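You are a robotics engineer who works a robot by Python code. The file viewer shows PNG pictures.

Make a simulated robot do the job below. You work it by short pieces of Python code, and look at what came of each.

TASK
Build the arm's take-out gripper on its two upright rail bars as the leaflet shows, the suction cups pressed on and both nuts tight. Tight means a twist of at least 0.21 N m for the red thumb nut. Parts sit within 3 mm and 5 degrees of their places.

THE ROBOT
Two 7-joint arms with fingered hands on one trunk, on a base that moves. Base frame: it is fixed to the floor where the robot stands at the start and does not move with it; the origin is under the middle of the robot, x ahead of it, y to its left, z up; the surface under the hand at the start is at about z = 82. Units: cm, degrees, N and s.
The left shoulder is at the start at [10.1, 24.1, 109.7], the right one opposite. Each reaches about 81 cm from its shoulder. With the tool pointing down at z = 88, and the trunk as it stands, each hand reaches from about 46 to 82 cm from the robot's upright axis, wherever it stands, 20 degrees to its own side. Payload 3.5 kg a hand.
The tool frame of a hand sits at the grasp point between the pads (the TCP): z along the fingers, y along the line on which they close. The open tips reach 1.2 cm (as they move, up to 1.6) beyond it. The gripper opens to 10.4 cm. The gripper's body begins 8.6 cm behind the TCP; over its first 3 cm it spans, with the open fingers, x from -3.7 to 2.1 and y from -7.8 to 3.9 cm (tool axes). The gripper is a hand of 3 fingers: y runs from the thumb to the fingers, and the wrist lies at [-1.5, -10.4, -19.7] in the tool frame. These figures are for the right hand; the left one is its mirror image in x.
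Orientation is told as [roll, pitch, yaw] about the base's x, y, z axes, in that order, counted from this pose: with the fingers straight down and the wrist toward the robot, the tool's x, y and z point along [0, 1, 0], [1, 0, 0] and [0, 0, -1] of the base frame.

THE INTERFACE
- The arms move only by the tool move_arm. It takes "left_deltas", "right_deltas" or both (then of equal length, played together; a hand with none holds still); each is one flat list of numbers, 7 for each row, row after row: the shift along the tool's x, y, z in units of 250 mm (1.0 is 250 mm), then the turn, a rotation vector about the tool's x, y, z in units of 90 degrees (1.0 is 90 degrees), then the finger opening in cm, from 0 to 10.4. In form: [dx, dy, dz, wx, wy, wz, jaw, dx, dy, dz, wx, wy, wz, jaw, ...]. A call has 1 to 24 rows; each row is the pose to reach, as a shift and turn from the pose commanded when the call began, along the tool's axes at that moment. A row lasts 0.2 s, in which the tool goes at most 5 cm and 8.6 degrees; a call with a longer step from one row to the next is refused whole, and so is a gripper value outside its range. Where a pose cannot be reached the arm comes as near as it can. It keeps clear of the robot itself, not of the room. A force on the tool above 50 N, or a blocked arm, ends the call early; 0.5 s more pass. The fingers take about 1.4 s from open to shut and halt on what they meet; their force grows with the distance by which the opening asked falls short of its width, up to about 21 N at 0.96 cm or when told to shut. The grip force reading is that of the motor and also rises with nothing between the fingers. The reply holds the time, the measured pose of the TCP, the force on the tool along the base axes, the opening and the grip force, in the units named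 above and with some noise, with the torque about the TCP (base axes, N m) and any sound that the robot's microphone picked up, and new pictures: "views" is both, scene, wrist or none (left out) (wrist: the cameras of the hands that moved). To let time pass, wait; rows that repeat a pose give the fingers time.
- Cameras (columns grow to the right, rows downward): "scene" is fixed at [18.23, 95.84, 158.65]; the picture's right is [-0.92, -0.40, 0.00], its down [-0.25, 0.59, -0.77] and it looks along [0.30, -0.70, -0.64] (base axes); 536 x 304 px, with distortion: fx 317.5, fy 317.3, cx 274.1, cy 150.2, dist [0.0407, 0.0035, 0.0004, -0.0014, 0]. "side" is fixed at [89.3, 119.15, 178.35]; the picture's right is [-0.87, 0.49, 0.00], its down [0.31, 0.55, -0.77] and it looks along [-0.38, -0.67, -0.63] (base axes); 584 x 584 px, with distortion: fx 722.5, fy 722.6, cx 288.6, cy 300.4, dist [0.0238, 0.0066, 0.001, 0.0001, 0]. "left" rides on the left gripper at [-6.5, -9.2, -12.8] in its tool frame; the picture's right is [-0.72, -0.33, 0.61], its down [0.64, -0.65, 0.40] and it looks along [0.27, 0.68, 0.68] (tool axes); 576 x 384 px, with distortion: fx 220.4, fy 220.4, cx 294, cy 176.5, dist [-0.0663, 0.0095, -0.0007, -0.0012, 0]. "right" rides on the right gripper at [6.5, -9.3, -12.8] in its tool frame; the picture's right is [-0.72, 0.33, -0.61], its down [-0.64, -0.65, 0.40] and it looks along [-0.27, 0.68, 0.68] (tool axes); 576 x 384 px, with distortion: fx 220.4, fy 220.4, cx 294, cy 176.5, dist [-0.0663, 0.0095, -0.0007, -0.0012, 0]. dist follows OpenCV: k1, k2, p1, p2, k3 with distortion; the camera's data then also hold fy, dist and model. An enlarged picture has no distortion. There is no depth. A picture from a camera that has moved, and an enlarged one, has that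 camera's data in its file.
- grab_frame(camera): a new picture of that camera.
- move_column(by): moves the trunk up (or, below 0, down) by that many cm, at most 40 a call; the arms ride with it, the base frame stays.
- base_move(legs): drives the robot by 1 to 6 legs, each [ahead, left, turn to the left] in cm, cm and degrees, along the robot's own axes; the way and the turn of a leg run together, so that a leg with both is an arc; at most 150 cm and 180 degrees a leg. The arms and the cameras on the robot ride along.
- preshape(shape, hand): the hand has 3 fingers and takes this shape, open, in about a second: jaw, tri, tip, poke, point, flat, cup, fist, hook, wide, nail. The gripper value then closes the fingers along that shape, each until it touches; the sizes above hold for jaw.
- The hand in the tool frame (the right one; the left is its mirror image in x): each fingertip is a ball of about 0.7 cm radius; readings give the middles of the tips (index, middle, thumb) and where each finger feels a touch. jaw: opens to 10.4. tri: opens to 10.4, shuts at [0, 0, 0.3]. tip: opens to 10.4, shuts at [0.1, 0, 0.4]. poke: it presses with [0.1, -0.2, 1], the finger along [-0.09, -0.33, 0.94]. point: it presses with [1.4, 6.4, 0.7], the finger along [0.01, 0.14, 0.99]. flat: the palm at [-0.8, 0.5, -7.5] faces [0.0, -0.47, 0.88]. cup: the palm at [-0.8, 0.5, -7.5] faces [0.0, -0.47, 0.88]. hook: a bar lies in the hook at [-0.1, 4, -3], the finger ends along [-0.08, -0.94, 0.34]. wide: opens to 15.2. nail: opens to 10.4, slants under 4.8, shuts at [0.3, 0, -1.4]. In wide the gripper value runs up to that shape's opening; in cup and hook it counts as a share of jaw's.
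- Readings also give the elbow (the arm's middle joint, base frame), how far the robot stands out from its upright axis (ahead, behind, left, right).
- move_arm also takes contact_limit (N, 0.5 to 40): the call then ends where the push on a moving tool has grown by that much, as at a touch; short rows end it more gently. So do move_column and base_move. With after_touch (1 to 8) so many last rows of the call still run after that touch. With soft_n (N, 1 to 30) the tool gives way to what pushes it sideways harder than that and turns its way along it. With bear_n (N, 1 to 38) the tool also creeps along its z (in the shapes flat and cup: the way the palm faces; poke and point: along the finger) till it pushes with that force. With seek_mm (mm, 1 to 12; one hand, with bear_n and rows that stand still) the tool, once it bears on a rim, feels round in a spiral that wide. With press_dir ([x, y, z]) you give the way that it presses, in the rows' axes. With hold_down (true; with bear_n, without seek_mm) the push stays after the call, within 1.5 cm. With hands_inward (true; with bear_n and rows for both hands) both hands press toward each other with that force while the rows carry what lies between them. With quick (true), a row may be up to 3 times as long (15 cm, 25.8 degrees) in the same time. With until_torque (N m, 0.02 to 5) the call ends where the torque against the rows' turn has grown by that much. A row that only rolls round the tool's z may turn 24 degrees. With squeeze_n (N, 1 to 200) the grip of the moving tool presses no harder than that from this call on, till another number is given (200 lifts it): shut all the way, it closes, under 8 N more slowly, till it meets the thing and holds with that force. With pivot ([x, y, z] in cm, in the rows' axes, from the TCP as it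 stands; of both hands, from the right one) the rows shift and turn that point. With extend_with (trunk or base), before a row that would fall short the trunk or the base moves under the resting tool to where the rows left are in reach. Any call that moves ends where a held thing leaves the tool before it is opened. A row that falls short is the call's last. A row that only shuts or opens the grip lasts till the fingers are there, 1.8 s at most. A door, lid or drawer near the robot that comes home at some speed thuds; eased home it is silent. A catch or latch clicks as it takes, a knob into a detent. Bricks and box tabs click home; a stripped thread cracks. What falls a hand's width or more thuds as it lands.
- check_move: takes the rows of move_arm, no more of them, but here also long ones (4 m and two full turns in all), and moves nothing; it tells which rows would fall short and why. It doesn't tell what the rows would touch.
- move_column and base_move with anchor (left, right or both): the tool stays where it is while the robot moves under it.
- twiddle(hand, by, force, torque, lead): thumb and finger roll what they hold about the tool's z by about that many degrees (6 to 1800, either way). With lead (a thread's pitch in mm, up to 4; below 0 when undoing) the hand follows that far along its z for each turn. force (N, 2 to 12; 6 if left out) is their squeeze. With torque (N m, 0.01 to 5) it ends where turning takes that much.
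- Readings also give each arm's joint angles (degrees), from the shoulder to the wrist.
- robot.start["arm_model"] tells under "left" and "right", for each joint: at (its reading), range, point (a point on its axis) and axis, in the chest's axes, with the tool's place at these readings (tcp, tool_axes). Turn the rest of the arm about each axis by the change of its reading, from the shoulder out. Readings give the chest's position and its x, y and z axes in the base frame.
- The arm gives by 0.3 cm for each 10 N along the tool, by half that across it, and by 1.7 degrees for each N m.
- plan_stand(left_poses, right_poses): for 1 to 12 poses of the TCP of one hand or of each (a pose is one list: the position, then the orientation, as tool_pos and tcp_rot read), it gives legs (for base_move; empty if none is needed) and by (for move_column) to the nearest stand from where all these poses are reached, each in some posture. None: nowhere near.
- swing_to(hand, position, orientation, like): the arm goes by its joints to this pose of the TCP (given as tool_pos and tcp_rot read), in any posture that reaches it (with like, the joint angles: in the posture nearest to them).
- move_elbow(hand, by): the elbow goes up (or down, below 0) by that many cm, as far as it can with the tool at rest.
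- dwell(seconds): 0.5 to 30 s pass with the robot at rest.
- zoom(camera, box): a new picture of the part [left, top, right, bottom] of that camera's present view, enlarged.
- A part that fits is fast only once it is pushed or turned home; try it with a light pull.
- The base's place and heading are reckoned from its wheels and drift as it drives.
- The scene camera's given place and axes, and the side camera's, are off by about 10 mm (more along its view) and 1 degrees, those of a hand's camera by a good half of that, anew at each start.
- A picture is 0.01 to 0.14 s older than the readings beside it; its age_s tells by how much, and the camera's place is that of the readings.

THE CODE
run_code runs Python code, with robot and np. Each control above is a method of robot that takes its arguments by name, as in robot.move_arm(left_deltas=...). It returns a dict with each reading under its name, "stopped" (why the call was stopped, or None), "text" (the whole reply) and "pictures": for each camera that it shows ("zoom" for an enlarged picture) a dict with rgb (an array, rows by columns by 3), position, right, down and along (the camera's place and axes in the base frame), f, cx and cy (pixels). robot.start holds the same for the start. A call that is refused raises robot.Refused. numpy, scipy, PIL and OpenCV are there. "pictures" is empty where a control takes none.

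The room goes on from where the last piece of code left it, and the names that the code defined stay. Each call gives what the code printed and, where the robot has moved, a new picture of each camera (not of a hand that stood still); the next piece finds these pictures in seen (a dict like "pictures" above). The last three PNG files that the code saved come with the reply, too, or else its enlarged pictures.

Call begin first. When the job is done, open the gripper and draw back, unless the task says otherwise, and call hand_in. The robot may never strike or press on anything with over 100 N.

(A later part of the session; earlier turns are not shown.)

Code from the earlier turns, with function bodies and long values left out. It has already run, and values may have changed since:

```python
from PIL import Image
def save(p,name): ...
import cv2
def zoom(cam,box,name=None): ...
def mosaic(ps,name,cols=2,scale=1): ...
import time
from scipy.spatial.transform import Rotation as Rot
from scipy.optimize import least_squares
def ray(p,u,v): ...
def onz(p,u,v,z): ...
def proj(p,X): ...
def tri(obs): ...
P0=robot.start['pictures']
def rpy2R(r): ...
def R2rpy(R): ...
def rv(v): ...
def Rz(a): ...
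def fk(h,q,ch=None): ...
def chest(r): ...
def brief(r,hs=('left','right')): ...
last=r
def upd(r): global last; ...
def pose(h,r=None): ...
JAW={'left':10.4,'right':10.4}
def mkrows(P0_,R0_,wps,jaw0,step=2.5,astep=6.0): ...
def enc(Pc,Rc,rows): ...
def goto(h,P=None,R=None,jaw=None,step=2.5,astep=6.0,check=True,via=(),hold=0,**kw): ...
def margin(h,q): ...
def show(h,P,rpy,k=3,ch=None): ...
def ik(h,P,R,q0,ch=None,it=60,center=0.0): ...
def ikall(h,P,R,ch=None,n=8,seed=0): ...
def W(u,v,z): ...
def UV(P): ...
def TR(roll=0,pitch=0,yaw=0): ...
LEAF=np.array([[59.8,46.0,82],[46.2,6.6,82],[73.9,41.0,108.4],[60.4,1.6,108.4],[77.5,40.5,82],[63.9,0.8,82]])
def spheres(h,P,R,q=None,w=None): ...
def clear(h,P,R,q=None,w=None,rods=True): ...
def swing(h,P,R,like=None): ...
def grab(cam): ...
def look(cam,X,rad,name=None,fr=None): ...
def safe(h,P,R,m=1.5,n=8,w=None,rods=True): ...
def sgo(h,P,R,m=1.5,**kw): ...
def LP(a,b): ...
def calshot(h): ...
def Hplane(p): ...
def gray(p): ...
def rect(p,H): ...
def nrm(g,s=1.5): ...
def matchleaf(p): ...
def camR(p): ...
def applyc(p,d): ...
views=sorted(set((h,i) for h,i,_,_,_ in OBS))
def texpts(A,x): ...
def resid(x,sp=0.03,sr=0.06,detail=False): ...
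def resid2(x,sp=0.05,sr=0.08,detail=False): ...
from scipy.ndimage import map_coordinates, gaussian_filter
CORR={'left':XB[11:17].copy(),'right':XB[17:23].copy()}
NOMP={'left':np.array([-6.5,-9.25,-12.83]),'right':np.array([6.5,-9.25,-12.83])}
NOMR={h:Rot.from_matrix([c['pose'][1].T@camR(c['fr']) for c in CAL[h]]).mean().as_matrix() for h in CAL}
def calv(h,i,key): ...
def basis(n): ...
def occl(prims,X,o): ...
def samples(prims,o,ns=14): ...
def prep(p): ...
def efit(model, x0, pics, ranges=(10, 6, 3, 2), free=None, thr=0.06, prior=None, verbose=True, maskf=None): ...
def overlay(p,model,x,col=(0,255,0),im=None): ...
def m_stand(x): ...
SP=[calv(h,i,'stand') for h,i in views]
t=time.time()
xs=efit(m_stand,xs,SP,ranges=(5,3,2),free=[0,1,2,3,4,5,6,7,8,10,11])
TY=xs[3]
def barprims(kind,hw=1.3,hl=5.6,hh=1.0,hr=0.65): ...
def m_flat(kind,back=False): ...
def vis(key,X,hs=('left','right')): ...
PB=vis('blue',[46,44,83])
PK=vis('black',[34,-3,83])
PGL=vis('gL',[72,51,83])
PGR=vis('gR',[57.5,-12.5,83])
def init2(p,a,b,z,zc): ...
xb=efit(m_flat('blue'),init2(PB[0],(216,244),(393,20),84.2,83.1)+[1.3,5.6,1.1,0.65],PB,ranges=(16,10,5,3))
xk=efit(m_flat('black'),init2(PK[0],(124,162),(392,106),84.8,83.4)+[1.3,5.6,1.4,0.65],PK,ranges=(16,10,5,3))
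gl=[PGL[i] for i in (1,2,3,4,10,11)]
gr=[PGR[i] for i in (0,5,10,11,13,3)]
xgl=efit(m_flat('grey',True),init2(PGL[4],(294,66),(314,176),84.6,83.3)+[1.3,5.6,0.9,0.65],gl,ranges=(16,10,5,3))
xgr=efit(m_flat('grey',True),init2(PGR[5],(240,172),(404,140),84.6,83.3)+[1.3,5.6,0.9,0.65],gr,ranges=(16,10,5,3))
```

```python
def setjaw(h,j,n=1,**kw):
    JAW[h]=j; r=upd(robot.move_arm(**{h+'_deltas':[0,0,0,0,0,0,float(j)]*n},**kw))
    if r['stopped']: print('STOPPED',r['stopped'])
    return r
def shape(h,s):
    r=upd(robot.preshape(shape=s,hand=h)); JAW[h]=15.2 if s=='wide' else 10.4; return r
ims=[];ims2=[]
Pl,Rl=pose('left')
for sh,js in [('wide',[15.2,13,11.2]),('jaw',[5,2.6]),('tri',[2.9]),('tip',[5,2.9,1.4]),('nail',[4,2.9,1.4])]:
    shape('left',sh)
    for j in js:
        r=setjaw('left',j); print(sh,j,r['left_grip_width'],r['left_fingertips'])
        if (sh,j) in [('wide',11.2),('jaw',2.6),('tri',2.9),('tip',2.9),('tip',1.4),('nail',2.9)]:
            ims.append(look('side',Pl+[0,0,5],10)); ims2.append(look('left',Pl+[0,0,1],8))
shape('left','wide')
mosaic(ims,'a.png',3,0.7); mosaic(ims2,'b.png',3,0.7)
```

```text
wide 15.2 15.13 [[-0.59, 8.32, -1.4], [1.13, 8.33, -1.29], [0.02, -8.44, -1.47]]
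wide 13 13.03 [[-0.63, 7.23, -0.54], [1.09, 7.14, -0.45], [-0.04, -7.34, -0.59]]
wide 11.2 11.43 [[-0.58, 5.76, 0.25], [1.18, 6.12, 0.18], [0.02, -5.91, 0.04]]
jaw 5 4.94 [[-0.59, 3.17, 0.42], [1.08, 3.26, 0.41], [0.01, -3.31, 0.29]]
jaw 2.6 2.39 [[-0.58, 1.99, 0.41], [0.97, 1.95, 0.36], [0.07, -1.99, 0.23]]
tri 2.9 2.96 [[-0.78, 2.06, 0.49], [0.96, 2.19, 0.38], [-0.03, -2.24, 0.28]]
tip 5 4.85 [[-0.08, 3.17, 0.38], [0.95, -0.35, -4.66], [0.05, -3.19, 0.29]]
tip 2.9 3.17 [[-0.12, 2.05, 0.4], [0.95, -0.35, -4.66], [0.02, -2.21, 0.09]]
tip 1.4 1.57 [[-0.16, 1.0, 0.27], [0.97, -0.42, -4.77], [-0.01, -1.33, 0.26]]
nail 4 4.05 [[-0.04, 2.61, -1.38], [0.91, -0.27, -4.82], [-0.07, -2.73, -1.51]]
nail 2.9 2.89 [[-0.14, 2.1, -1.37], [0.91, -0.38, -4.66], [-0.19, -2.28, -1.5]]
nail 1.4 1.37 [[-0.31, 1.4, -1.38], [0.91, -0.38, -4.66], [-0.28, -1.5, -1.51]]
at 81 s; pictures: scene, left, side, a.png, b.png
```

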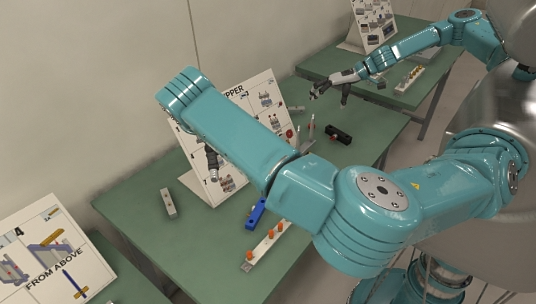

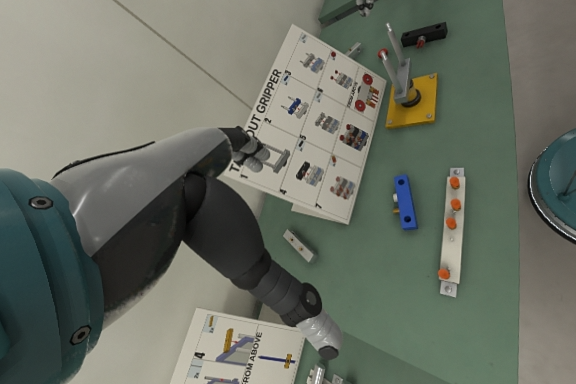

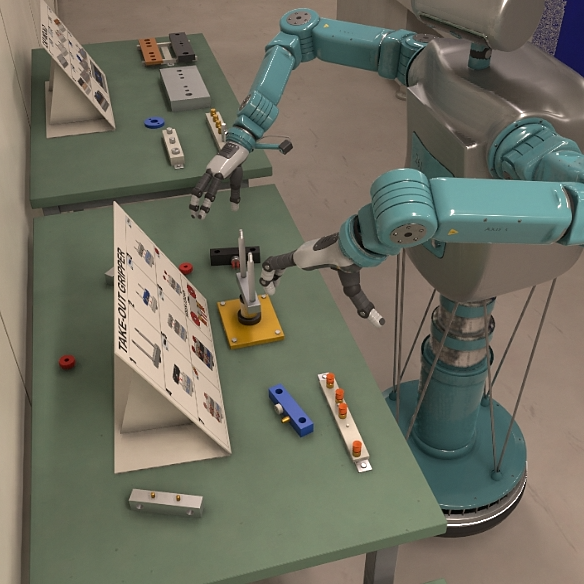

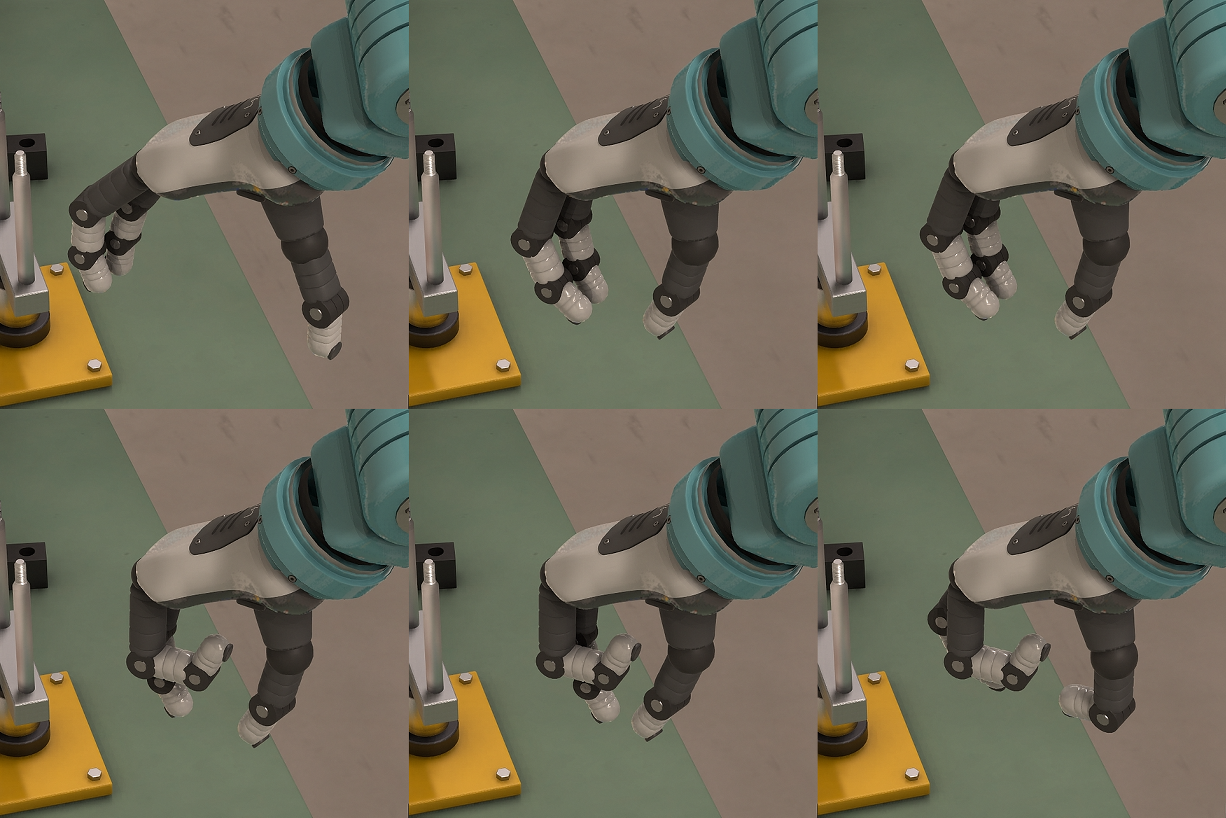

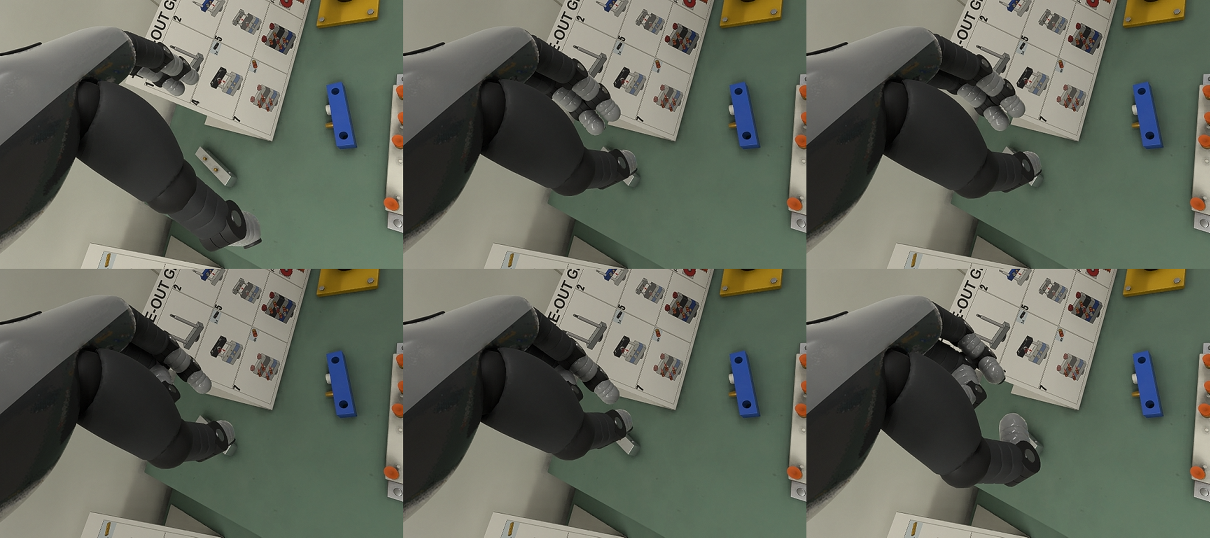

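```python
print('base',UV([-10.35,26.1,0]))
for n,x in [('blue',xb),('black',xk),('gL',xgl),('gR',xgr)]: print(n,UV(x[:3]),(x[3]-TY)%360)
def chestat(u,v,z,hd=0):
    tilt=max(0,13.06-(z-110.24)*0.541); xo=8.4-(13.06-tilt)*0.615
    Rb=Rz(TY+hd); return W(u,v,z)+Rb@[xo,0,0], Rb@rv([0,tilt,0])
def GR(yaw,lean):
    # yaw in the table frame; lean>0: the hand's body leans toward the tool's +x
    return TR(0,0,yaw)@rv([0,-lean,0])
print(GR(0,45)[:,2],Rz(TY)@[0,1,0])
def best(h,P,R,ch=None,k=2):
    o=ikall(h,P,R,ch); return ' | '.join('m%.0f %s ez%.0f'%(m,q.round(0).astype(int).tolist(),e[2]) for m,q,e in o[:k])
print('place L',best('left',W(0,0,104),GR(-90,-35),k=4)); print('place L',best('left',W(0,0,92),GR(-90,-35),k=4))
print('place L',best('left',W(0,0,104),GR(-90,-50),k=4)); print('place L',best('left',W(0,0,94),GR(-90,-50),k=4))
print('place R',best('right',W(0,0,104),GR(90,35),k=4)); print('place R',best('right',W(0,0,96),GR(90,35),k=4))
for y in [16,-30,-74,-110,-130,-150]: print('blue',y,best('left',np.array(xb[:3]),GR(y,0),k=4))
for y in [-14,-40,-60,-90]: print('blue lean',y,best('left',np.array(xb[:3]),GR(y,-30),k=4))
print('black',best('right',np.array(xk[:3]),GR(-10,30),k=4))
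```

```text
base [-51.83  -4.     0.  ]
blue [-1.46 26.3  82.93] 195.5769377535933
black [ -1.67 -22.    83.35] 79.94270049460741
gL [22.3  40.13 83.13] 66.96365612758603
gR [ 22.67 -24.84  83.15] 133.7597794716396
[-0.18 -0.68 -0.71] [0.26 0.97 0.  ]
place L m30 [59, 24, -42, 114, 54, -79, -38] ez105 | m30 [75, 35, -64, 114, 61, -63, -27] ez113 | m26 [64, 29, -50, 114, -123, 73, 146] ez108 | m11 [134, 25, -136, 114, -129, 12, -157] ez136
place L m35 [59, 34, -66, 109, 48, -52, -33] ez106 | m30 [47, 28, -51, 109, -134, 61, 137] ez101 | m14 [105, 30, -125, 109, -150, 22, -157] ez124
place L m21 [48, 23, -39, 123, -143, 74, 135] ez101 | m21 [47, 23, -39, 123, 37, -75, -46] ez101 | m21 [65, 36, -61, 123, 40, -61, -27] ez109
place L m26 [37, 27, -45, 118, 30, -57, -48] ez98 | m26 [52, 36, -64, 118, 28, -49, -30] ez104 | m13 [27, 16, -32, 118, -151, 65, 117] ez94
place R m38 [83, 22, -74, 106, 56, -61, -17] ez115 | m31 [59, 8, -45, 106, 42, -83, -37] ez104 | m22 [66, 14, -53, 106, -133, 76, 150] ez107 | m18 [129, 13, -128, 106, -125, 18, -154] ez136
place R m40 [71, 21, -74, 104, 45, -56, -20] ez109 | m34 [51, 11, -50, 104, 37, -71, -40] ez101 | m24 [56, 15, -56, 104, -140, 67, 146] ez103 | m20 [112, 15, -123, 104, -142, 25, -152] ez127
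blue 16 m35 [33, 51, -44, 109, 21, -73, 63] ez104 | m35 [45, 56, -60, 109, 24, -69, 72] ez107 | m35 [18, 29, -15, 109, 10, -80, 37] ez96 | m33 [15, 10, 1, 109, 0, -82, 16] ez92
blue -30 m45 [37, 59, -46, 99, 61, -47, 1] ez107 | m43 [19, 33, -5, 99, 47, -72, -20] ez97 | m11 [19, 35, -7, 99, -132, 70, 161] ez97 | m2 [60, 65, -78, 99, -116, 35, -170] ez112
blue -74 m58 [60, 56, -69, 77, -72, 57, 111] ez110 | m48 [48, 51, -47, 77, 96, -67, -67] ez107 | m36 [38, 41, -24, 77, 81, -79, -67] ez102
blue -110 m31 [69, 42, -74, 54, -68, 84, 74] ez110 | m27 [63, 40, -61, 54, 102, -88, -105] ez109 | m5 [76, -9, 89, 54, 121, 110, 24] ez110
blue -130 m19 [73, 33, -77, 41, -72, 96, 54] ez111 | m17 [70, 32, -68, 41, 101, -98, -125] ez110 | m3 [75, -5, 84, 41, 116, 112, 15] ez110
blue -150 m13 [78, 25, -89, 30, -71, 102, 34] ez112 | m9 [74, 24, -73, 30, 94, -106, -145] ez111 | m8 [72, 24, -68, 30, -91, 107, 35] ez110 | m1 [74, -3, 75, 30, 115, 114, 4] ez110
blue lean -14 m33 [18, 31, -26, 111, -2, -76, 9] ez96 | m33 [34, 47, -52, 111, 6, -76, 31] ez102 | m33 [49, 52, -71, 111, 10, -74, 43] ez106
blue lean -40 m31 [11, 34, -14, 113, 21, -60, -23] ez96 | m31 [18, 48, -29, 113, 21, -55, -6] ez101 | m31 [29, 57, -47, 113, 19, -51, 8] ez105 | m31 [43, 62, -65, 113, 17, -48, 19] ez108
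blue lean -60 m36 [15, 50, -23, 108, 47, -46, -41] ez102 | m36 [30, 62, -47, 108, 45, -35, -24] ez107 | m36 [42, 66, -63, 108, 41, -30, -15] ez110 | m31 [12, 44, -15, 108, -133, 51, 132] ez99
blue lean -90 m51 [42, 64, -56, 93, -77, 38, 84] ez109 | m51 [28, 58, -35, 93, 93, -48, -94] ez106 | m1 [89, -16, 120, 93, -50, -96, 171] ez116
black m25 [91, 17, -121, 95, -136, 90, -87] ez116 | m19 [24, -4, -28, 95, -39, -94, 18] ez93 | m16 [27, 1, -33, 95, 147, 97, -156] ez94 | m16 [76, 22, -102, 95, 29, -99, 81] ez110
at 81 s; pictures: none, as the robot has not moved
```

```python
LEAF=LEAF+[-0.5,-0.2,0]
print('leaf',UV(LEAF))
PR=vis('rack',[39,49,84]); 
def orange(p):
    hsv=cv2.cvtColor(p['rgb'].astype(np.uint8),cv2.COLOR_RGB2HSV); m=((hsv[...,0]<13)&(hsv[...,0]>3)&(hsv[...,1]>170)&(hsv[...,2]>70)).astype(np.uint8)
    n,l,s_,c=cv2.connectedComponentsWithStats(m); return [c[i] for i in range(1,n) if s_[i,4]>150]
for p in PR[:4]: print([UV(onz(p,*c,85.1)).round(1).tolist() for c in orange(p)])
r=sgo('right',W(-4,-28,116),TR(0,-10,20),step=4)
r=sgo('left',W(-8,36,122),TR(0,0,-74),step=4)
q,e=ik('left',W(-8,36,122),TR(0,0,-74),[60,56,-60,77,96,-67,-67]); print(q,e)
r=swing('left',W(-8,36,122),TR(0,0,-74),q); brief(r)
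```

```text
leaf [[ 10.39  32.98  82.  ]
 [  7.4   -8.59  82.  ]
 [ 25.3   31.79 108.4 ]
 [ 22.41  -9.76 108.4 ]
 [ 28.91  32.23  82.  ]
 [ 26.    -9.63  82.  ]]
[[-10.1, 22.5, 85.1], [-10.5, 26.7, 85.1], [-9.9, 30.1, 85.1]]
[[-10.1, 22.8, 85.1], [-10.4, 26.7, 85.1], [-9.9, 30.2, 85.1], [-9.5, 38.6, 85.1]]
[[-10.0, 22.4, 85.1], [-10.4, 26.6, 85.1], [-9.9, 30.0, 85.1], [-9.5, 38.5, 85.1]]
[[-9.4, 38.4, 85.1], [-9.9, 29.9, 85.1], [-10.4, 26.5, 85.1], [-10.0, 22.3, 85.1]]
[  95.75   64.09  -42.71   76.98  113.   -112.96  -45.51] 0.00020367955318715018
left pos [42.44, 53.51, 121.96] rot [-0.1, 0.1, -88.8] F [0.5, 0.0, 0.3] M [0.01, -0.01, -0.01] w 15.14 gf 0.0 q [94.7, 63.7, -41.4, 77.0, 112.3, -113.3, -45.2]
right pos [29.42, -9.27, 116.05] rot [0.3, -10.0, 5.1] F [0.1, 0.0, 0.0] M [0.01, 0.03, -0.03] w 10.38 gf 0.0 q [131.6, 69.3, -102.7, 125.2, -97.8, 61.5, -138.6]
at 88 s; pictures: scene, right, left, side
```

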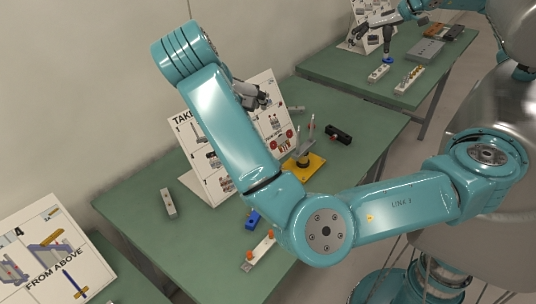

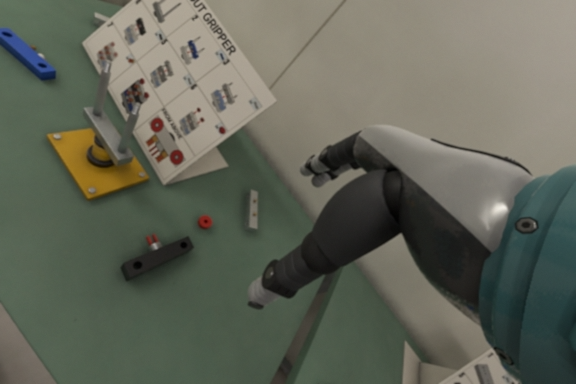

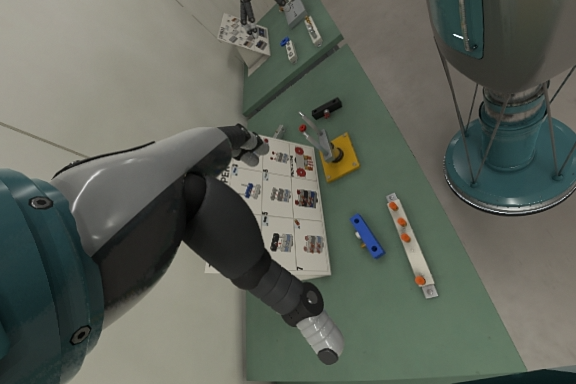

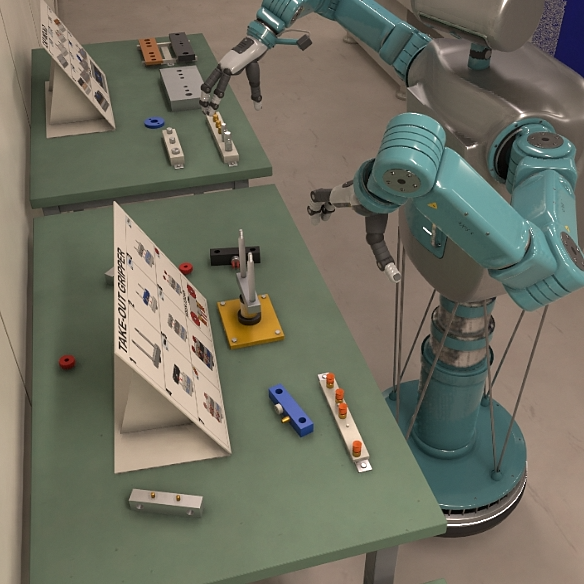

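```python
CMD={}
def goto(h,P=None,R=None,jaw=None,step=2.5,astep=6.0,check=True,via=(),hold=0,blend=0.3,**kw):
    Pc,Rc=CMD.get(h) or pose(h)
    P=Pc if P is None else np.array(P,float); R=Rc if R is None else R
    if jaw is not None: JAW[h]=jaw
    j=JAW[h]
    rows=mkrows(Pc,Rc,[(np.array(a,float),b,j) for a,b in via]+[(P,R,j)],j,step,astep)
    rows+=[rows[-1]]*hold
    while rows:
        part,rows=rows[:24],rows[24:]
        d=enc(Pc,Rc,part)
        if check:
            c=robot.check_move(**{h+'_deltas':d})
            if 'every row is in reach' not in c['text']:
                print('CHECK:',c['text']); raise RuntimeError('would fall short')
        r=upd(robot.move_arm(**{h+'_deltas':d},**kw))
        if r['stopped'] or any(k in kw for k in('bear_n','soft_n')):
            CMD[h]=pose(h)
            if r['stopped']: print('STOPPED:',r['stopped']); break
            Pc,Rc=CMD[h]; continue
        Pc,Rc=part[-1][0],part[-1][1]; Pm,Rm=pose(h); w=Rot.from_matrix(Rm@Rc.T).as_rotvec()
        if np.linalg.norm(Pm-Pc)>0.5 or np.linalg.norm(w)>0.03: print('off by',Pm-Pc,np.degrees(w))
        CMD[h]=(Pc+blend*(Pm-Pc),Rot.from_rotvec(w*blend).as_matrix()@Rc)
    if 'sound' in r['text'] or 'hear' in r['text']: print([l for l in r['text'].split('\n') if 'sound' in l or 'hear' in l])
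    return r
_swing=swing
def swing(h,P,R,like=None):
    r=_swing(h,P,R,like); CMD[h]=pose(h); return r
def cal(p):
    q=applyc(p,CORR[p['cam']]); Rm=camR(p); Rt=Rm@NOMR[p['cam']].T if p['cam'] in NOMR else None
    if Rt is not None: q['tool']=(np.array(p['position'])-Rt@NOMP[p['cam']],Rt)
    return q
def lookc(cam,X,rad,name=None):
    fr=applyc(grab(cam),CORR[cam]) if cam in CORR else None
    p=look(cam,X,rad,name,fr=fr); return cal(p) if cam in CORR else p
def gpos(h,Pb,R,up=0.15):
    s=1 if h=='left' else -1
    return np.array(Pb,float)+[0,0,up]-R@[0.22*s,0,0.05]
def force(h,t=0.6):
    r=upd(robot.dwell(seconds=t)); return np.array(r[h+'_mean force'])
Rg=GR((xb[3]-TY)%360-270,0); Pg=gpos('left',xb[:3],Rg,0.2)
setjaw('left',13.5)
r=sgo('left',Pg+[0,0,6],Rg,step=4); brief(r,['left'])
p=lookc('left',xb[:3],8)
x=efit(m_flat('blue'),xb,[p],free=[0,1,3]); Image.fromarray(overlay(p,m_flat('blue'),x)).save('a.png')
```

```text
left pos [46.01, 42.2, 89.06] rot [0.2, 0.2, -89.7] F [0.4, 0.0, -0.1] M [-0.02, 0.01, 0.02] w 13.56 gf 0.1 q [59.2, 57.9, -57.7, 84.3, 102.7, -66.4, -60.8]
fit [46.238, 42.434, 82.931, -179.528, 1.288, 5.596, 1.081, 0.656] n 182 med 0.25
at 92 s; pictures: scene, left, side, a.png
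```

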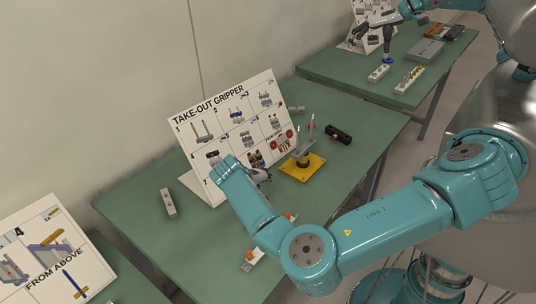

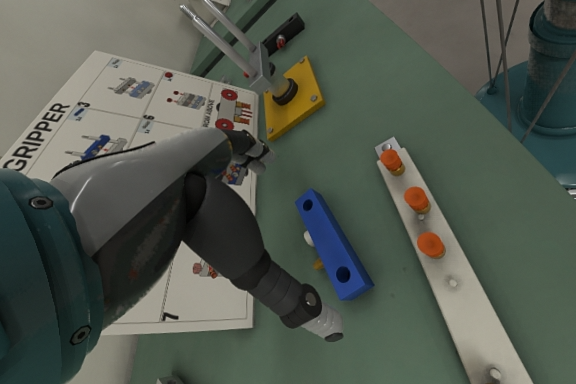

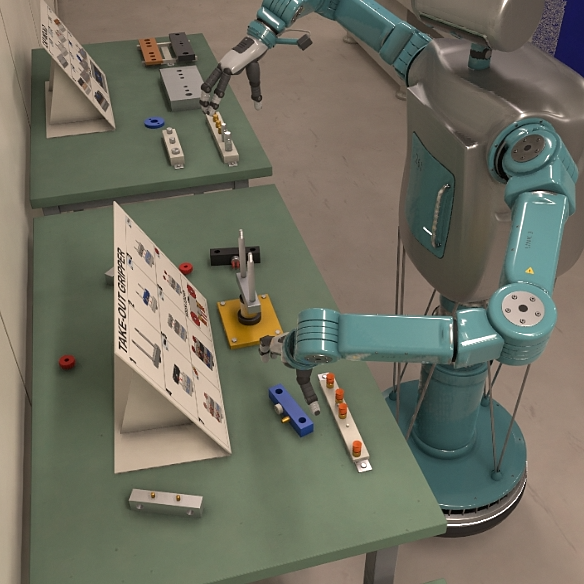

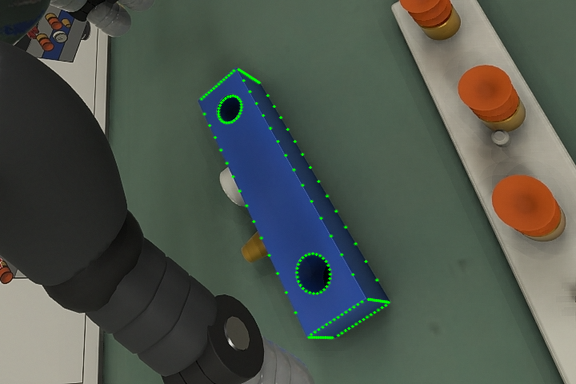

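```python
r=goto('left',Pg,Rg,step=1.5,contact_limit=6); brief(r,['left'])
r=setjaw('left',9.5,n=3,squeeze_n=15); print('\n'.join(l for l in r['text'].split('\n') if l.startswith('left')))
r=goto('left',Pg+[0,0,2],Rg,step=0.8); print(force('left')); brief(last,['left']); print(last['left_fingertips'])
DIM={'blue':[1.29,5.6,1.09,0.655],'black':[1.29,5.6,1.49,0.655],'grey':[1.29,5.6,1.09,0.665]}
def m_free(kind,P,R):
    def m(x): return barprims(kind,*DIM[kind]),np.array(P)+x[:3],rv(x[3:6])@R
    return m
def inhand(h,kind,rel,name='a.png',ranges=(14,8,4,2),rad=8):
    P,R=pose(h); p=lookc(h,P+R@rel[0],rad); Pt,Rt=p['tool']
    m=m_free(kind,Pt+Rt@rel[0],Rt@rel[1]); x=efit(m,np.zeros(6),[p],ranges=ranges,prior=[.3]*3+[5]*3)
    _,Pb,Rb=m(x)
    if name: Image.fromarray(overlay(p,m,x)).save(name)
    return (Rt.T@(Pb-Pt),Rt.T@Rb)
rel0=(Rg.T@(xb[:3]-Pg),Rg.T@Rz(xb[3]))
rel=inhand('left','blue',rel0); print(rel0[0],rel[0],np.degrees(Rot.from_matrix(rel[1]@rel0[1].T).as_rotvec()))
```

```text
left pos [45.68, 42.34, 83.46] rot [0.2, 0.2, -89.7] F [0.2, -0.7, 0.1] M [-0.01, 0.02, 0.0] w 13.56 gf 0.1 q [53.8, 54.4, -58.2, 78.5, 101.7, -62.0, -66.9]
left_tool_pos: [45.78, 42.32, 83.45]
left_tcp_rot: [0.2, -0.2, -89.7]
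left_contact_force: [-0.7, 0.9, 3.4]
left_mean force: [0.0, 0.19, 1.26]
left_moment: [-0.12, 0.01, 0.03]
left_grip_width: 10.94
left_gripper_force: 15.3
left_shape: wide
left_fingertips: [[-0.59, 6.13, 0.3], [1.05, 5.84, 0.37], [-0.14, -6.29, -0.12]]
left_touch: [[-0.59, 5.33, -0.64], [1.0, 5.42, 0.25], [-0.14, -5.72, -0.64]]
left_joint angles: [53.6, 54.6, -57.9, 78.7, 102.1, -61.9, -67.1]
left_elbow: [23.27, 66.02, 108.72]
left joints allow a turn about the tool's z of: [120.0, -210.0]
[-0.25 -0.04 -1.61]
left pos [45.85, 42.27, 85.19] rot [0.2, 0.0, -89.6] F [-0.25, -0.04, -1.61] M [0.02, -0.04, 0.0] w 10.94 gf 14.8 q [55.0, 55.5, -57.4, 80.6, 101.8, -63.5, -64.9]
[[-0.53, 6.24, 0.24], [1.05, 5.84, 0.37], [0.02, -6.31, -0.08]]
fit [0.232, 0.029, -0.456, -5.808, -2.188, -3.252] n 137 med 0.47
[ 0.22 -0.    0.25] [ 0.45 -0.03  0.71] [-5.83  2.15  3.24]
at 99 s; pictures: scene, left, side, a.png
```

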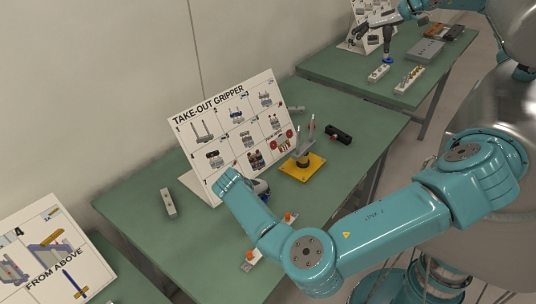

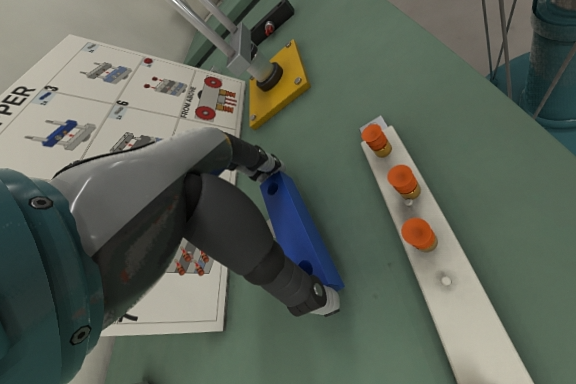

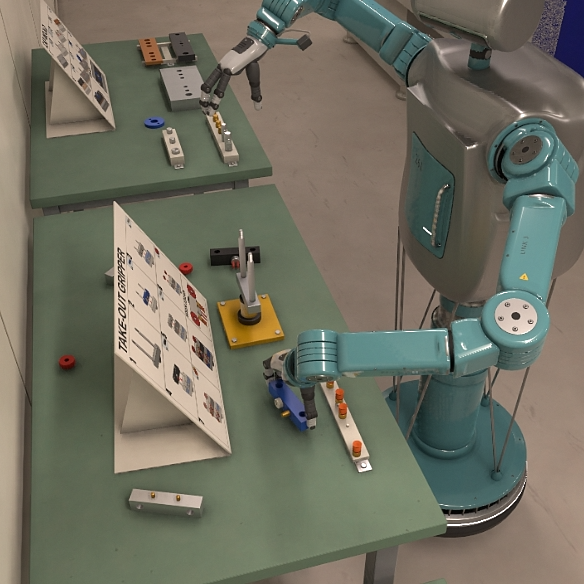

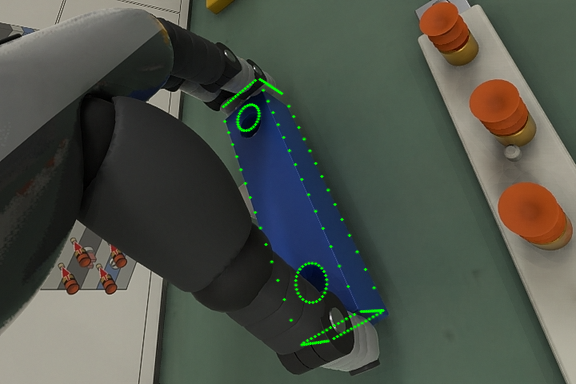

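```python
def efitm(pairs,x0,ranges=(10,6,3,2),free=None,thr=0.06,prior=None,verbose=True,extra=None):
    x=np.array(x0,float); free=list(range(len(x))) if free is None else free
    def pts(model,x,p):
        pr,P,R=model(x); o=R.T@(p['position']-P); X,T=samples(pr,o); return pr,o,X,X@R.T+P,T@R.T
    for rg0 in ranges:
        data=[]
        for model,p in pairs:
            rg=rg0
            pr,o,Xl,X,T=pts(model,x,p); uv=proj(p,X); t=proj(p,X+T*0.01)-uv; t/=np.linalg.norm(t,axis=1)[:,None]+1e-9; n=t[:,::-1]*[1,-1]
            Hh,Ww=p['rgb'].shape[:2]; ok=~occl(pr,Xl,o)&(uv[:,0]>rg+2)&(uv[:,0]<Ww-rg-3)&(uv[:,1]>rg+2)&(uv[:,1]<Hh-rg-3)
            if 'mask' in p: ok&=p['mask'][np.clip(uv[:,1].astype(int),0,Hh-1),np.clip(uv[:,0].astype(int),0,Ww-1)]==0
            idx=np.where(ok)[0]
            if len(idx)==0: continue
            ss=np.arange(-rg-1,rg+1.01,0.25); G=0
            for g in prep(p):
                pr_=0
                for dt in(-2,0,2):
                    Q=uv[idx,None]+n[idx,None]*ss[None,:,None]+t[idx,None]*dt
                    pr_=pr_+map_coordinates(g,[Q[...,1],Q[...,0]],order=1,mode='nearest')/3
                G=G+(pr_[:,8:]-pr_[:,:-8])**2/4
            G=np.sqrt(G/3); s_=ss[4:-4]; Gw=G*np.exp(-(s_/rg)**2*0.7); j=Gw.argmax(1); good=(G[np.arange(len(j)),j]>thr)&(j>0)&(j<len(s_)-1)
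            idx=idx[good]
            if len(idx): data.append((model,p,idx,uv[idx]+n[idx]*s_[j[good]][:,None],n[idx]))
        def f(y):
            z=x.copy();z[free]=y
            o=[((np.atleast_2d(proj(p,pts(model,z,p)[3][idx]))-m)*n).sum(1) for model,p,idx,m,n in data]
            if prior is not None: o.append(((z-np.array(x0))/np.array(prior))[free])
            if extra is not None: o.append(extra(z))
            return np.concatenate(o)
        s=least_squares(f,x[free],loss='cauchy',f_scale=max(0.7,rg0/4),max_nfev=15); x[free]=s.x
    if verbose: print('fit',x.round(3).tolist(),'n',len(s.fun),'med',np.median(np.abs(s.fun)).round(2))
    return x
def moved(model,xm,c):
    pr,P,R=model(xm); c=np.array(c,float)
    return lambda x:(pr,rv(x[3:6])@(P-c)+c+x[:3],rv(x[3:6])@R)
def camcorr(cam,x,c):
    fr=P0[cam]; Rm=camR(fr); Q=rv(x[3:6]); pos=Q.T@(np.array(fr['position'])-c-x[:3])+c
    return np.r_[Rm.T@(pos-fr['position']),np.degrees(Rot.from_matrix(Rm.T@Q.T@Rm).as_rotvec())]
xk[3]=245.007
ims=[]
C0=W(0,0,90)
for cam,ob in [('side',[(W(0,4,xs[2]+xs[10]),250,251.5),(W(0,-4,xs[2]+xs[10]),240.6,229.5),(np.r_[xgl[:2],84.4],166,498),(np.r_[xk[:2],84.8],235,250.3),(LEAF[2],114,351),(LEAF[3],113,202)]),
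               ('scene',[(W(0,4,xs[2]+xs[10]),299.5,126),(W(0,-4,xs[2]+xs[10]),313.5,114),(np.r_[xgl[:2],84.4],167.5,201),(np.r_[xk[:2],84.8],339,132),(LEAF[2],167,117),(LEAF[3],271,68)])]:
    s=least_squares(lambda d:np.r_[np.concatenate([proj(applyc(P0[cam],d),X)-[u,v] for X,u,v in ob]),d[:3]/1.0,d[3:]/1.0],np.zeros(6)); CORR[cam]=s.x; print(cam,s.x,s.fun)
    objs=[(m_stand,xs,9),(m_flat('black'),xk,8),(m_flat('grey',True),xgl,8)]+([(m_flat('grey',True),xgr,8)] if cam=='scene' else [])
    pairs=[(moved(m,x_,C0),lookc(cam,np.array(x_[:3])+([0,0,4] if m is m_stand else 0),rd)) for m,x_,rd in objs]
    x=efitm(pairs,np.zeros(6),ranges=(14,8,4,2),prior=[.3]*3+[.3]*3)
    ims+=[overlay(p,m,x) for m,p in pairs]
    fr=applyc(P0[cam],CORR[cam]); Q=rv(x[3:6]); pos=Q.T@(fr['position']-C0-x[:3])+C0; Rn=Q.T@camR(fr); Rm=camR(P0[cam])
    CORR[cam]=np.r_[Rm.T@(pos-P0[cam]['position']),np.degrees(Rot.from_matrix(Rm.T@Rn).as_rotvec())]; print(CORR[cam])
mosaic(ims,'a.png',3,0.75)
pb=Pg+[0,0,2]
mosaic([lookc('side',pb,8),lookc('left',pb,8),lookc('right',pb,8)],'b.png',2)
```

```text
side [ 0.31  0.47  0.9   0.59 -0.31  1.05] [-0.66  0.26 -0.41 -0.67 -0.97  0.09  0.28 -0.27  1.25  0.27  0.43  0.23  0.31  0.47  0.9   0.59 -0.31  1.05]
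fit [-0.138, -0.36, -0.525, -0.411, -0.394, 0.13] n 725 med 0.24
[-0.72 -0.15  0.2   0.43  0.14  0.71]
scene [-0.02  0.13  0.28 -0.36  0.35 -0.32] [ 0.21 -0.78  0.56 -0.24 -0.47 -1.08  0.19  0.33  0.02  1.26 -0.51  0.54 -0.02  0.13  0.28 -0.36  0.35 -0.32]
fit [0.347, -0.445, -0.344, -0.487, 0.201, 0.182] n 898 med 0.24
[ 0.32 -0.54 -0.37 -0.73  0.24  0.08]
at 99 s; pictures: a.png, b.png
```

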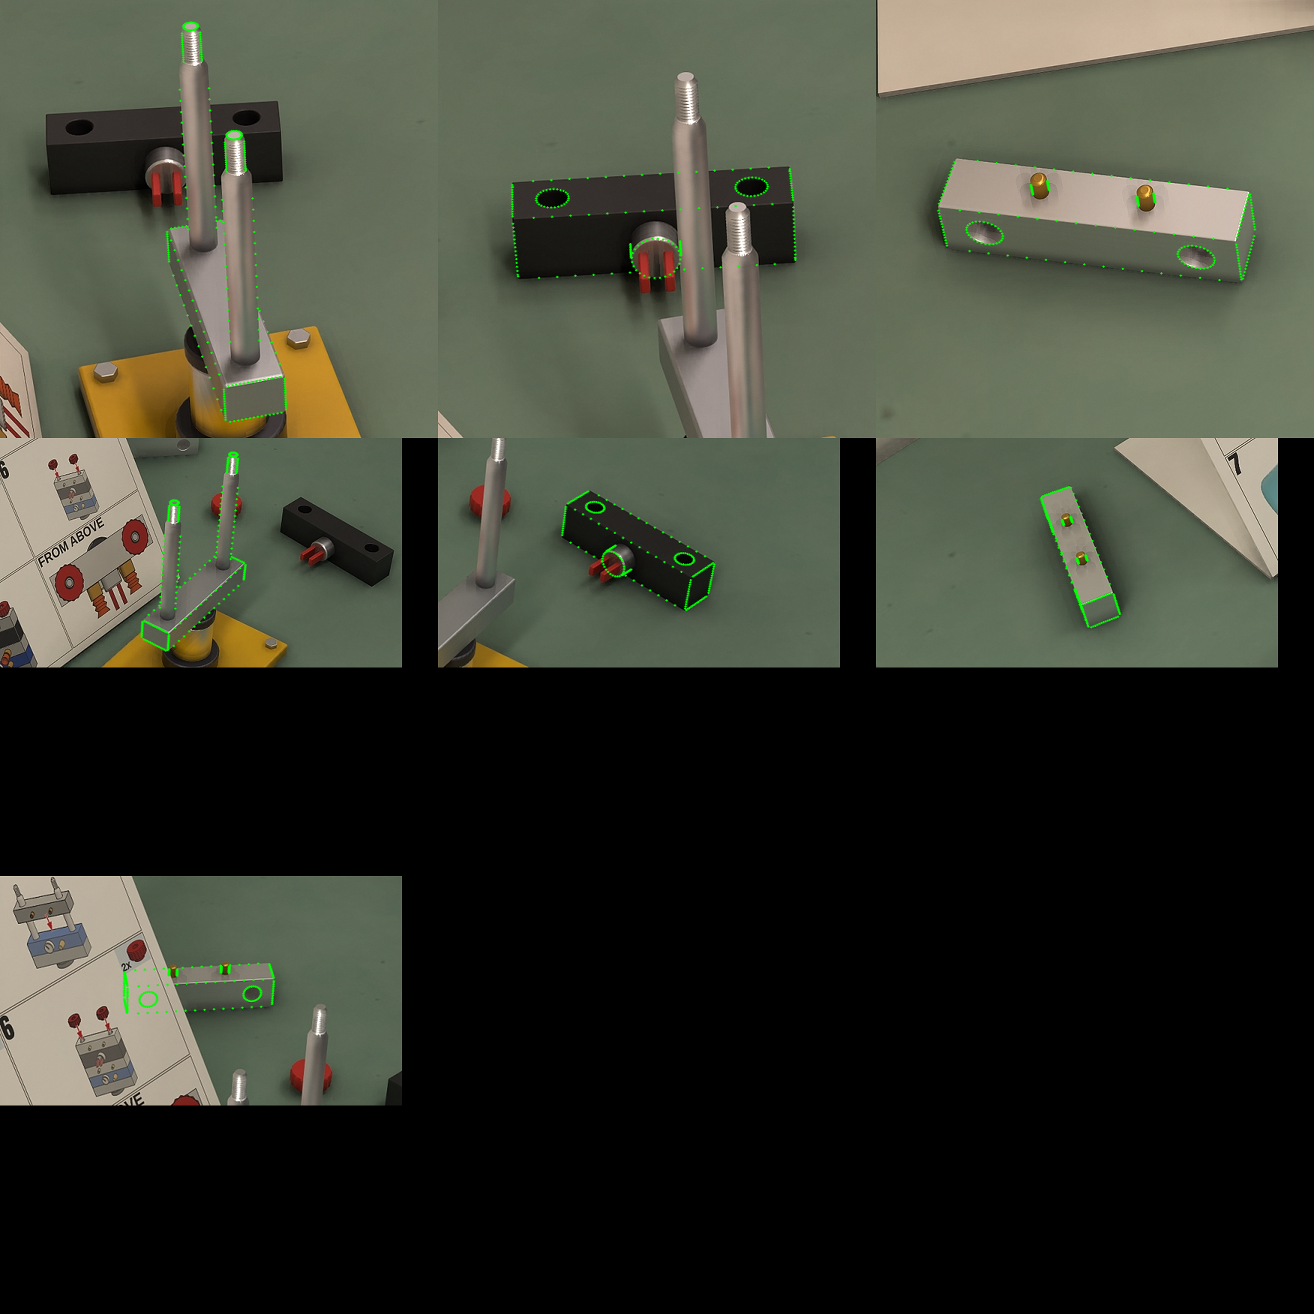

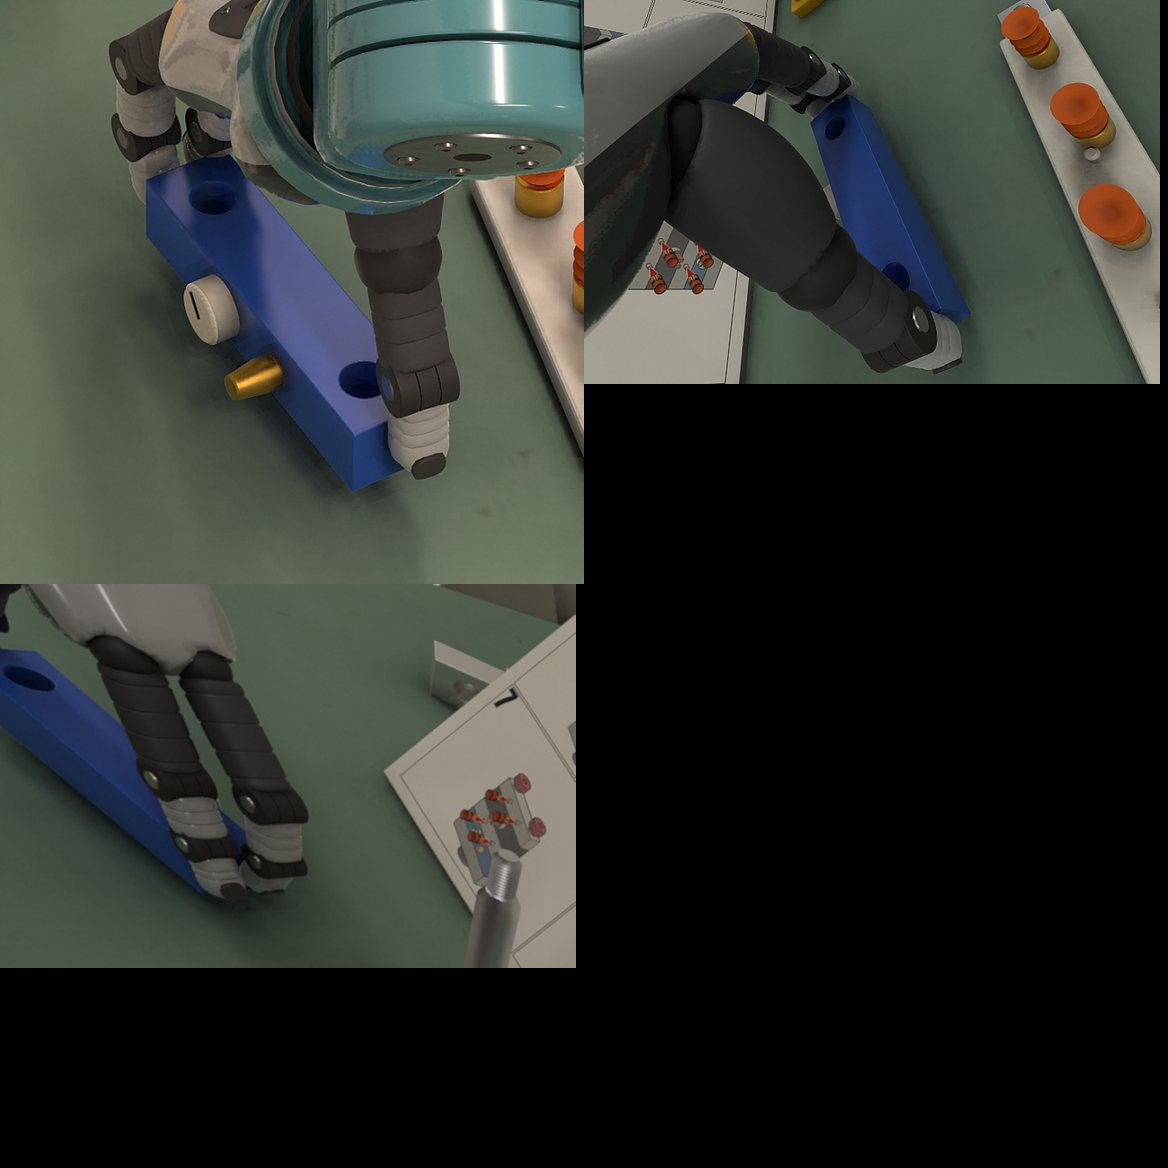

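```python
HP_WIDE=np.array([(0,150),(60,150),(130,135),(225,122),(252,138),(280,152),(286,170),(262,186),(240,176),(225,182),(254,205),(278,243),(302,264),(326,282),(342,292),(344,314),(320,322),(295,320),(272,296),(243,284),(203,260),(182,235),(110,330),(100,384),(0,384)],float)
def addmask(p,poly=HP_WIDE):
    h=p['cam']
    if h not in('left','right'): return p
    Q=poly.copy()
    if h=='right': Q[:,0]=2*294-Q[:,0]-1
    Q=np.vstack([np.linspace(Q[i],Q[(i+1)%len(Q)],6) for i in range(len(Q))])
    K=np.array([[220.4,0,294],[0,220.4,176.5],[0,0,1.]]); n=cv2.undistortPointsIter(Q[:,None],K,np.array([-0.0663,0.0095,-0.0007,-0.0012,0]),None,None,(3,50,1e-9))[:,0]
    m=np.zeros(p['rgb'].shape[:2],np.uint8); cv2.fillPoly(m,[np.int32(n*p['f']+[p['cx'],p['cy']])],1); p['mask']=m; return p
def rotdiff(A,B): return np.degrees(Rot.from_matrix(A@B.T).as_rotvec())
def inhand(h,kind,rel,others=('side',),name='a.png',ranges=(14,8,4,2),rad=8,prior=[.3]*3+[4]*3):
    P,R=pose(h); c=P+R@rel[0]; p=addmask(lookc(h,c,rad)); Pt,Rt=p['tool']
    m=m_free(kind,Pt+Rt@rel[0],Rt@rel[1]); ps=[p]+[lookc(o,c,rad) for o in others]
    x=efitm([(m,q) for q in ps],np.zeros(6),ranges=ranges,prior=prior)
    _,Pb,Rb=m(x)
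    if name: mosaic([overlay(q,m,x) for q in ps],name)
    return (Rt.T@(Pb-Pt),Rt.T@Rb)
rel0=(np.array([0.3,0,0.5]),rel0[1])
rel=inhand('left','blue',rel0,('side',)); print(rel[0],rotdiff(rel[1],rel0[1]))
rel_=inhand('left','blue',rel0,(),name=None); print(rel_[0],rotdiff(rel_[1],rel0[1]))
for y in (35,45): print(best('left',W(-0.5,20,83.4),GR(y,0)))
for y in (-145,-135): print(best('left',W(-0.5,20,83.4),GR(y,-30),k=4))
```

```text
fit [0.118, 0.338, -0.057, 0.939, -2.07, 0.109] n 265 med 0.29
[ 0.42 -0.34  0.56] [ 0.93  2.08 -0.1 ]
fit [0.087, 0.402, -0.044, 0.691, -2.312, 0.248] n 106 med 0.21
[ 0.39 -0.4   0.54] [ 0.68  2.32 -0.24]
m25 [60, 43, -77, 106, 24, -90, 98] ez107 | m24 [20, 2, -11, 106, -21, -91, 40] ez92
m23 [83, 39, -106, 103, -141, 86, -58] ez114 | m21 [22, -2, -10, 103, -29, -94, 47] ez93
m37 [75, 42, -91, 58, -48, 78, 27] ez112 | m31 [65, 41, -70, 58, -63, 84, 32] ez109 | m25 [59, 38, -56, 58, 107, -90, -146] ez107 | m4 [81, -13, 103, 58, 112, 111, -23] ez112
m48 [76, 47, -95, 67, -44, 67, 35] ez113 | m40 [62, 46, -68, 67, -63, 75, 41] ez109 | m33 [53, 42, -51, 67, 106, -82, -136] ez106 | m4 [81, -16, 103, 67, 117, 111, -19] ez112
at 99 s; pictures: a.png
```

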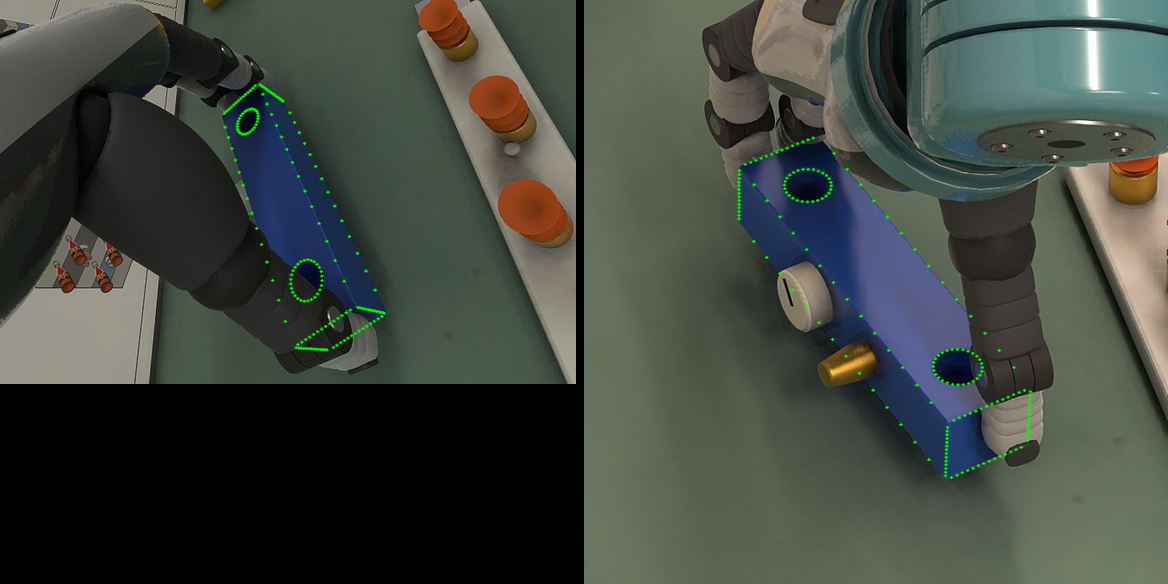

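```python
def toolfor(rel,Pb,Rb):
    R=Rb@rel[1].T; return np.array(Pb,float)-R@rel[0],R
ZT=81.84
Pb1=W(-0.8,24,ZT+1.09); Rb1=Rz(TY+315)
P1,R1=toolfor(rel,Pb1,Rb1)
Pc,Rc=CMD['left']
r=goto('left',Pc+[0,0,3],Rc)
assert safe('left',P1+[0,0,5],R1,n=12)
r=goto('left',P1+[0,0,5],R1,astep=6); brief(r,['left'])
rel=inhand('left','blue',rel,('side',)); print(rel[0],rotdiff(rel[1],rel0[1]))
P1,R1=toolfor(rel,Pb1,Rb1)
r=goto('left',P1+[0,0,0.8],R1,step=1.5)
r=goto('left',P1+[0,0,-0.3],R1,step=0.15,contact_limit=3); brief(r,['left']); print(P1,force('left'))
```

```text
left pos [46.64, 39.91, 88.61] rot [-2.2, -1.0, 30.1] F [-0.9, 0.2, -0.8] M [0.01, 0.0, 0.02] w 11.0 gf 15.1 q [49.9, 43.4, -55.3, 110.2, 20.4, -101.1, 92.8]
fit [0.004, 0.039, -0.132, -0.494, -3.23, -0.958] n 240 med 0.37
[ 0.46 -0.32  0.69] [-1.6   0.02  0.89]
STOPPED: stopped in row 8 (left hand): the force on the tool changed by as much as was asked; the commanded pose now lies on the row's line, as far along as the tool got
left pos [46.61, 39.68, 83.69] rot [0.1, 1.3, 30.9] F [-0.3, -0.7, -0.5] M [0.0, -0.05, 0.0] w 11.01 gf 15.2 q [47.2, 40.3, -56.7, 102.4, 18.8, -96.7, 92.5]
STOPPED stopped in row 8 (left hand): the force on the tool changed by as much as was asked; the commanded pose now lies on the row's line, as far along as the tool got
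[46.7  39.78 83.61] [ 0.08 -0.06 -0.74]
at 108 s; pictures: scene, left, side, a.png
```

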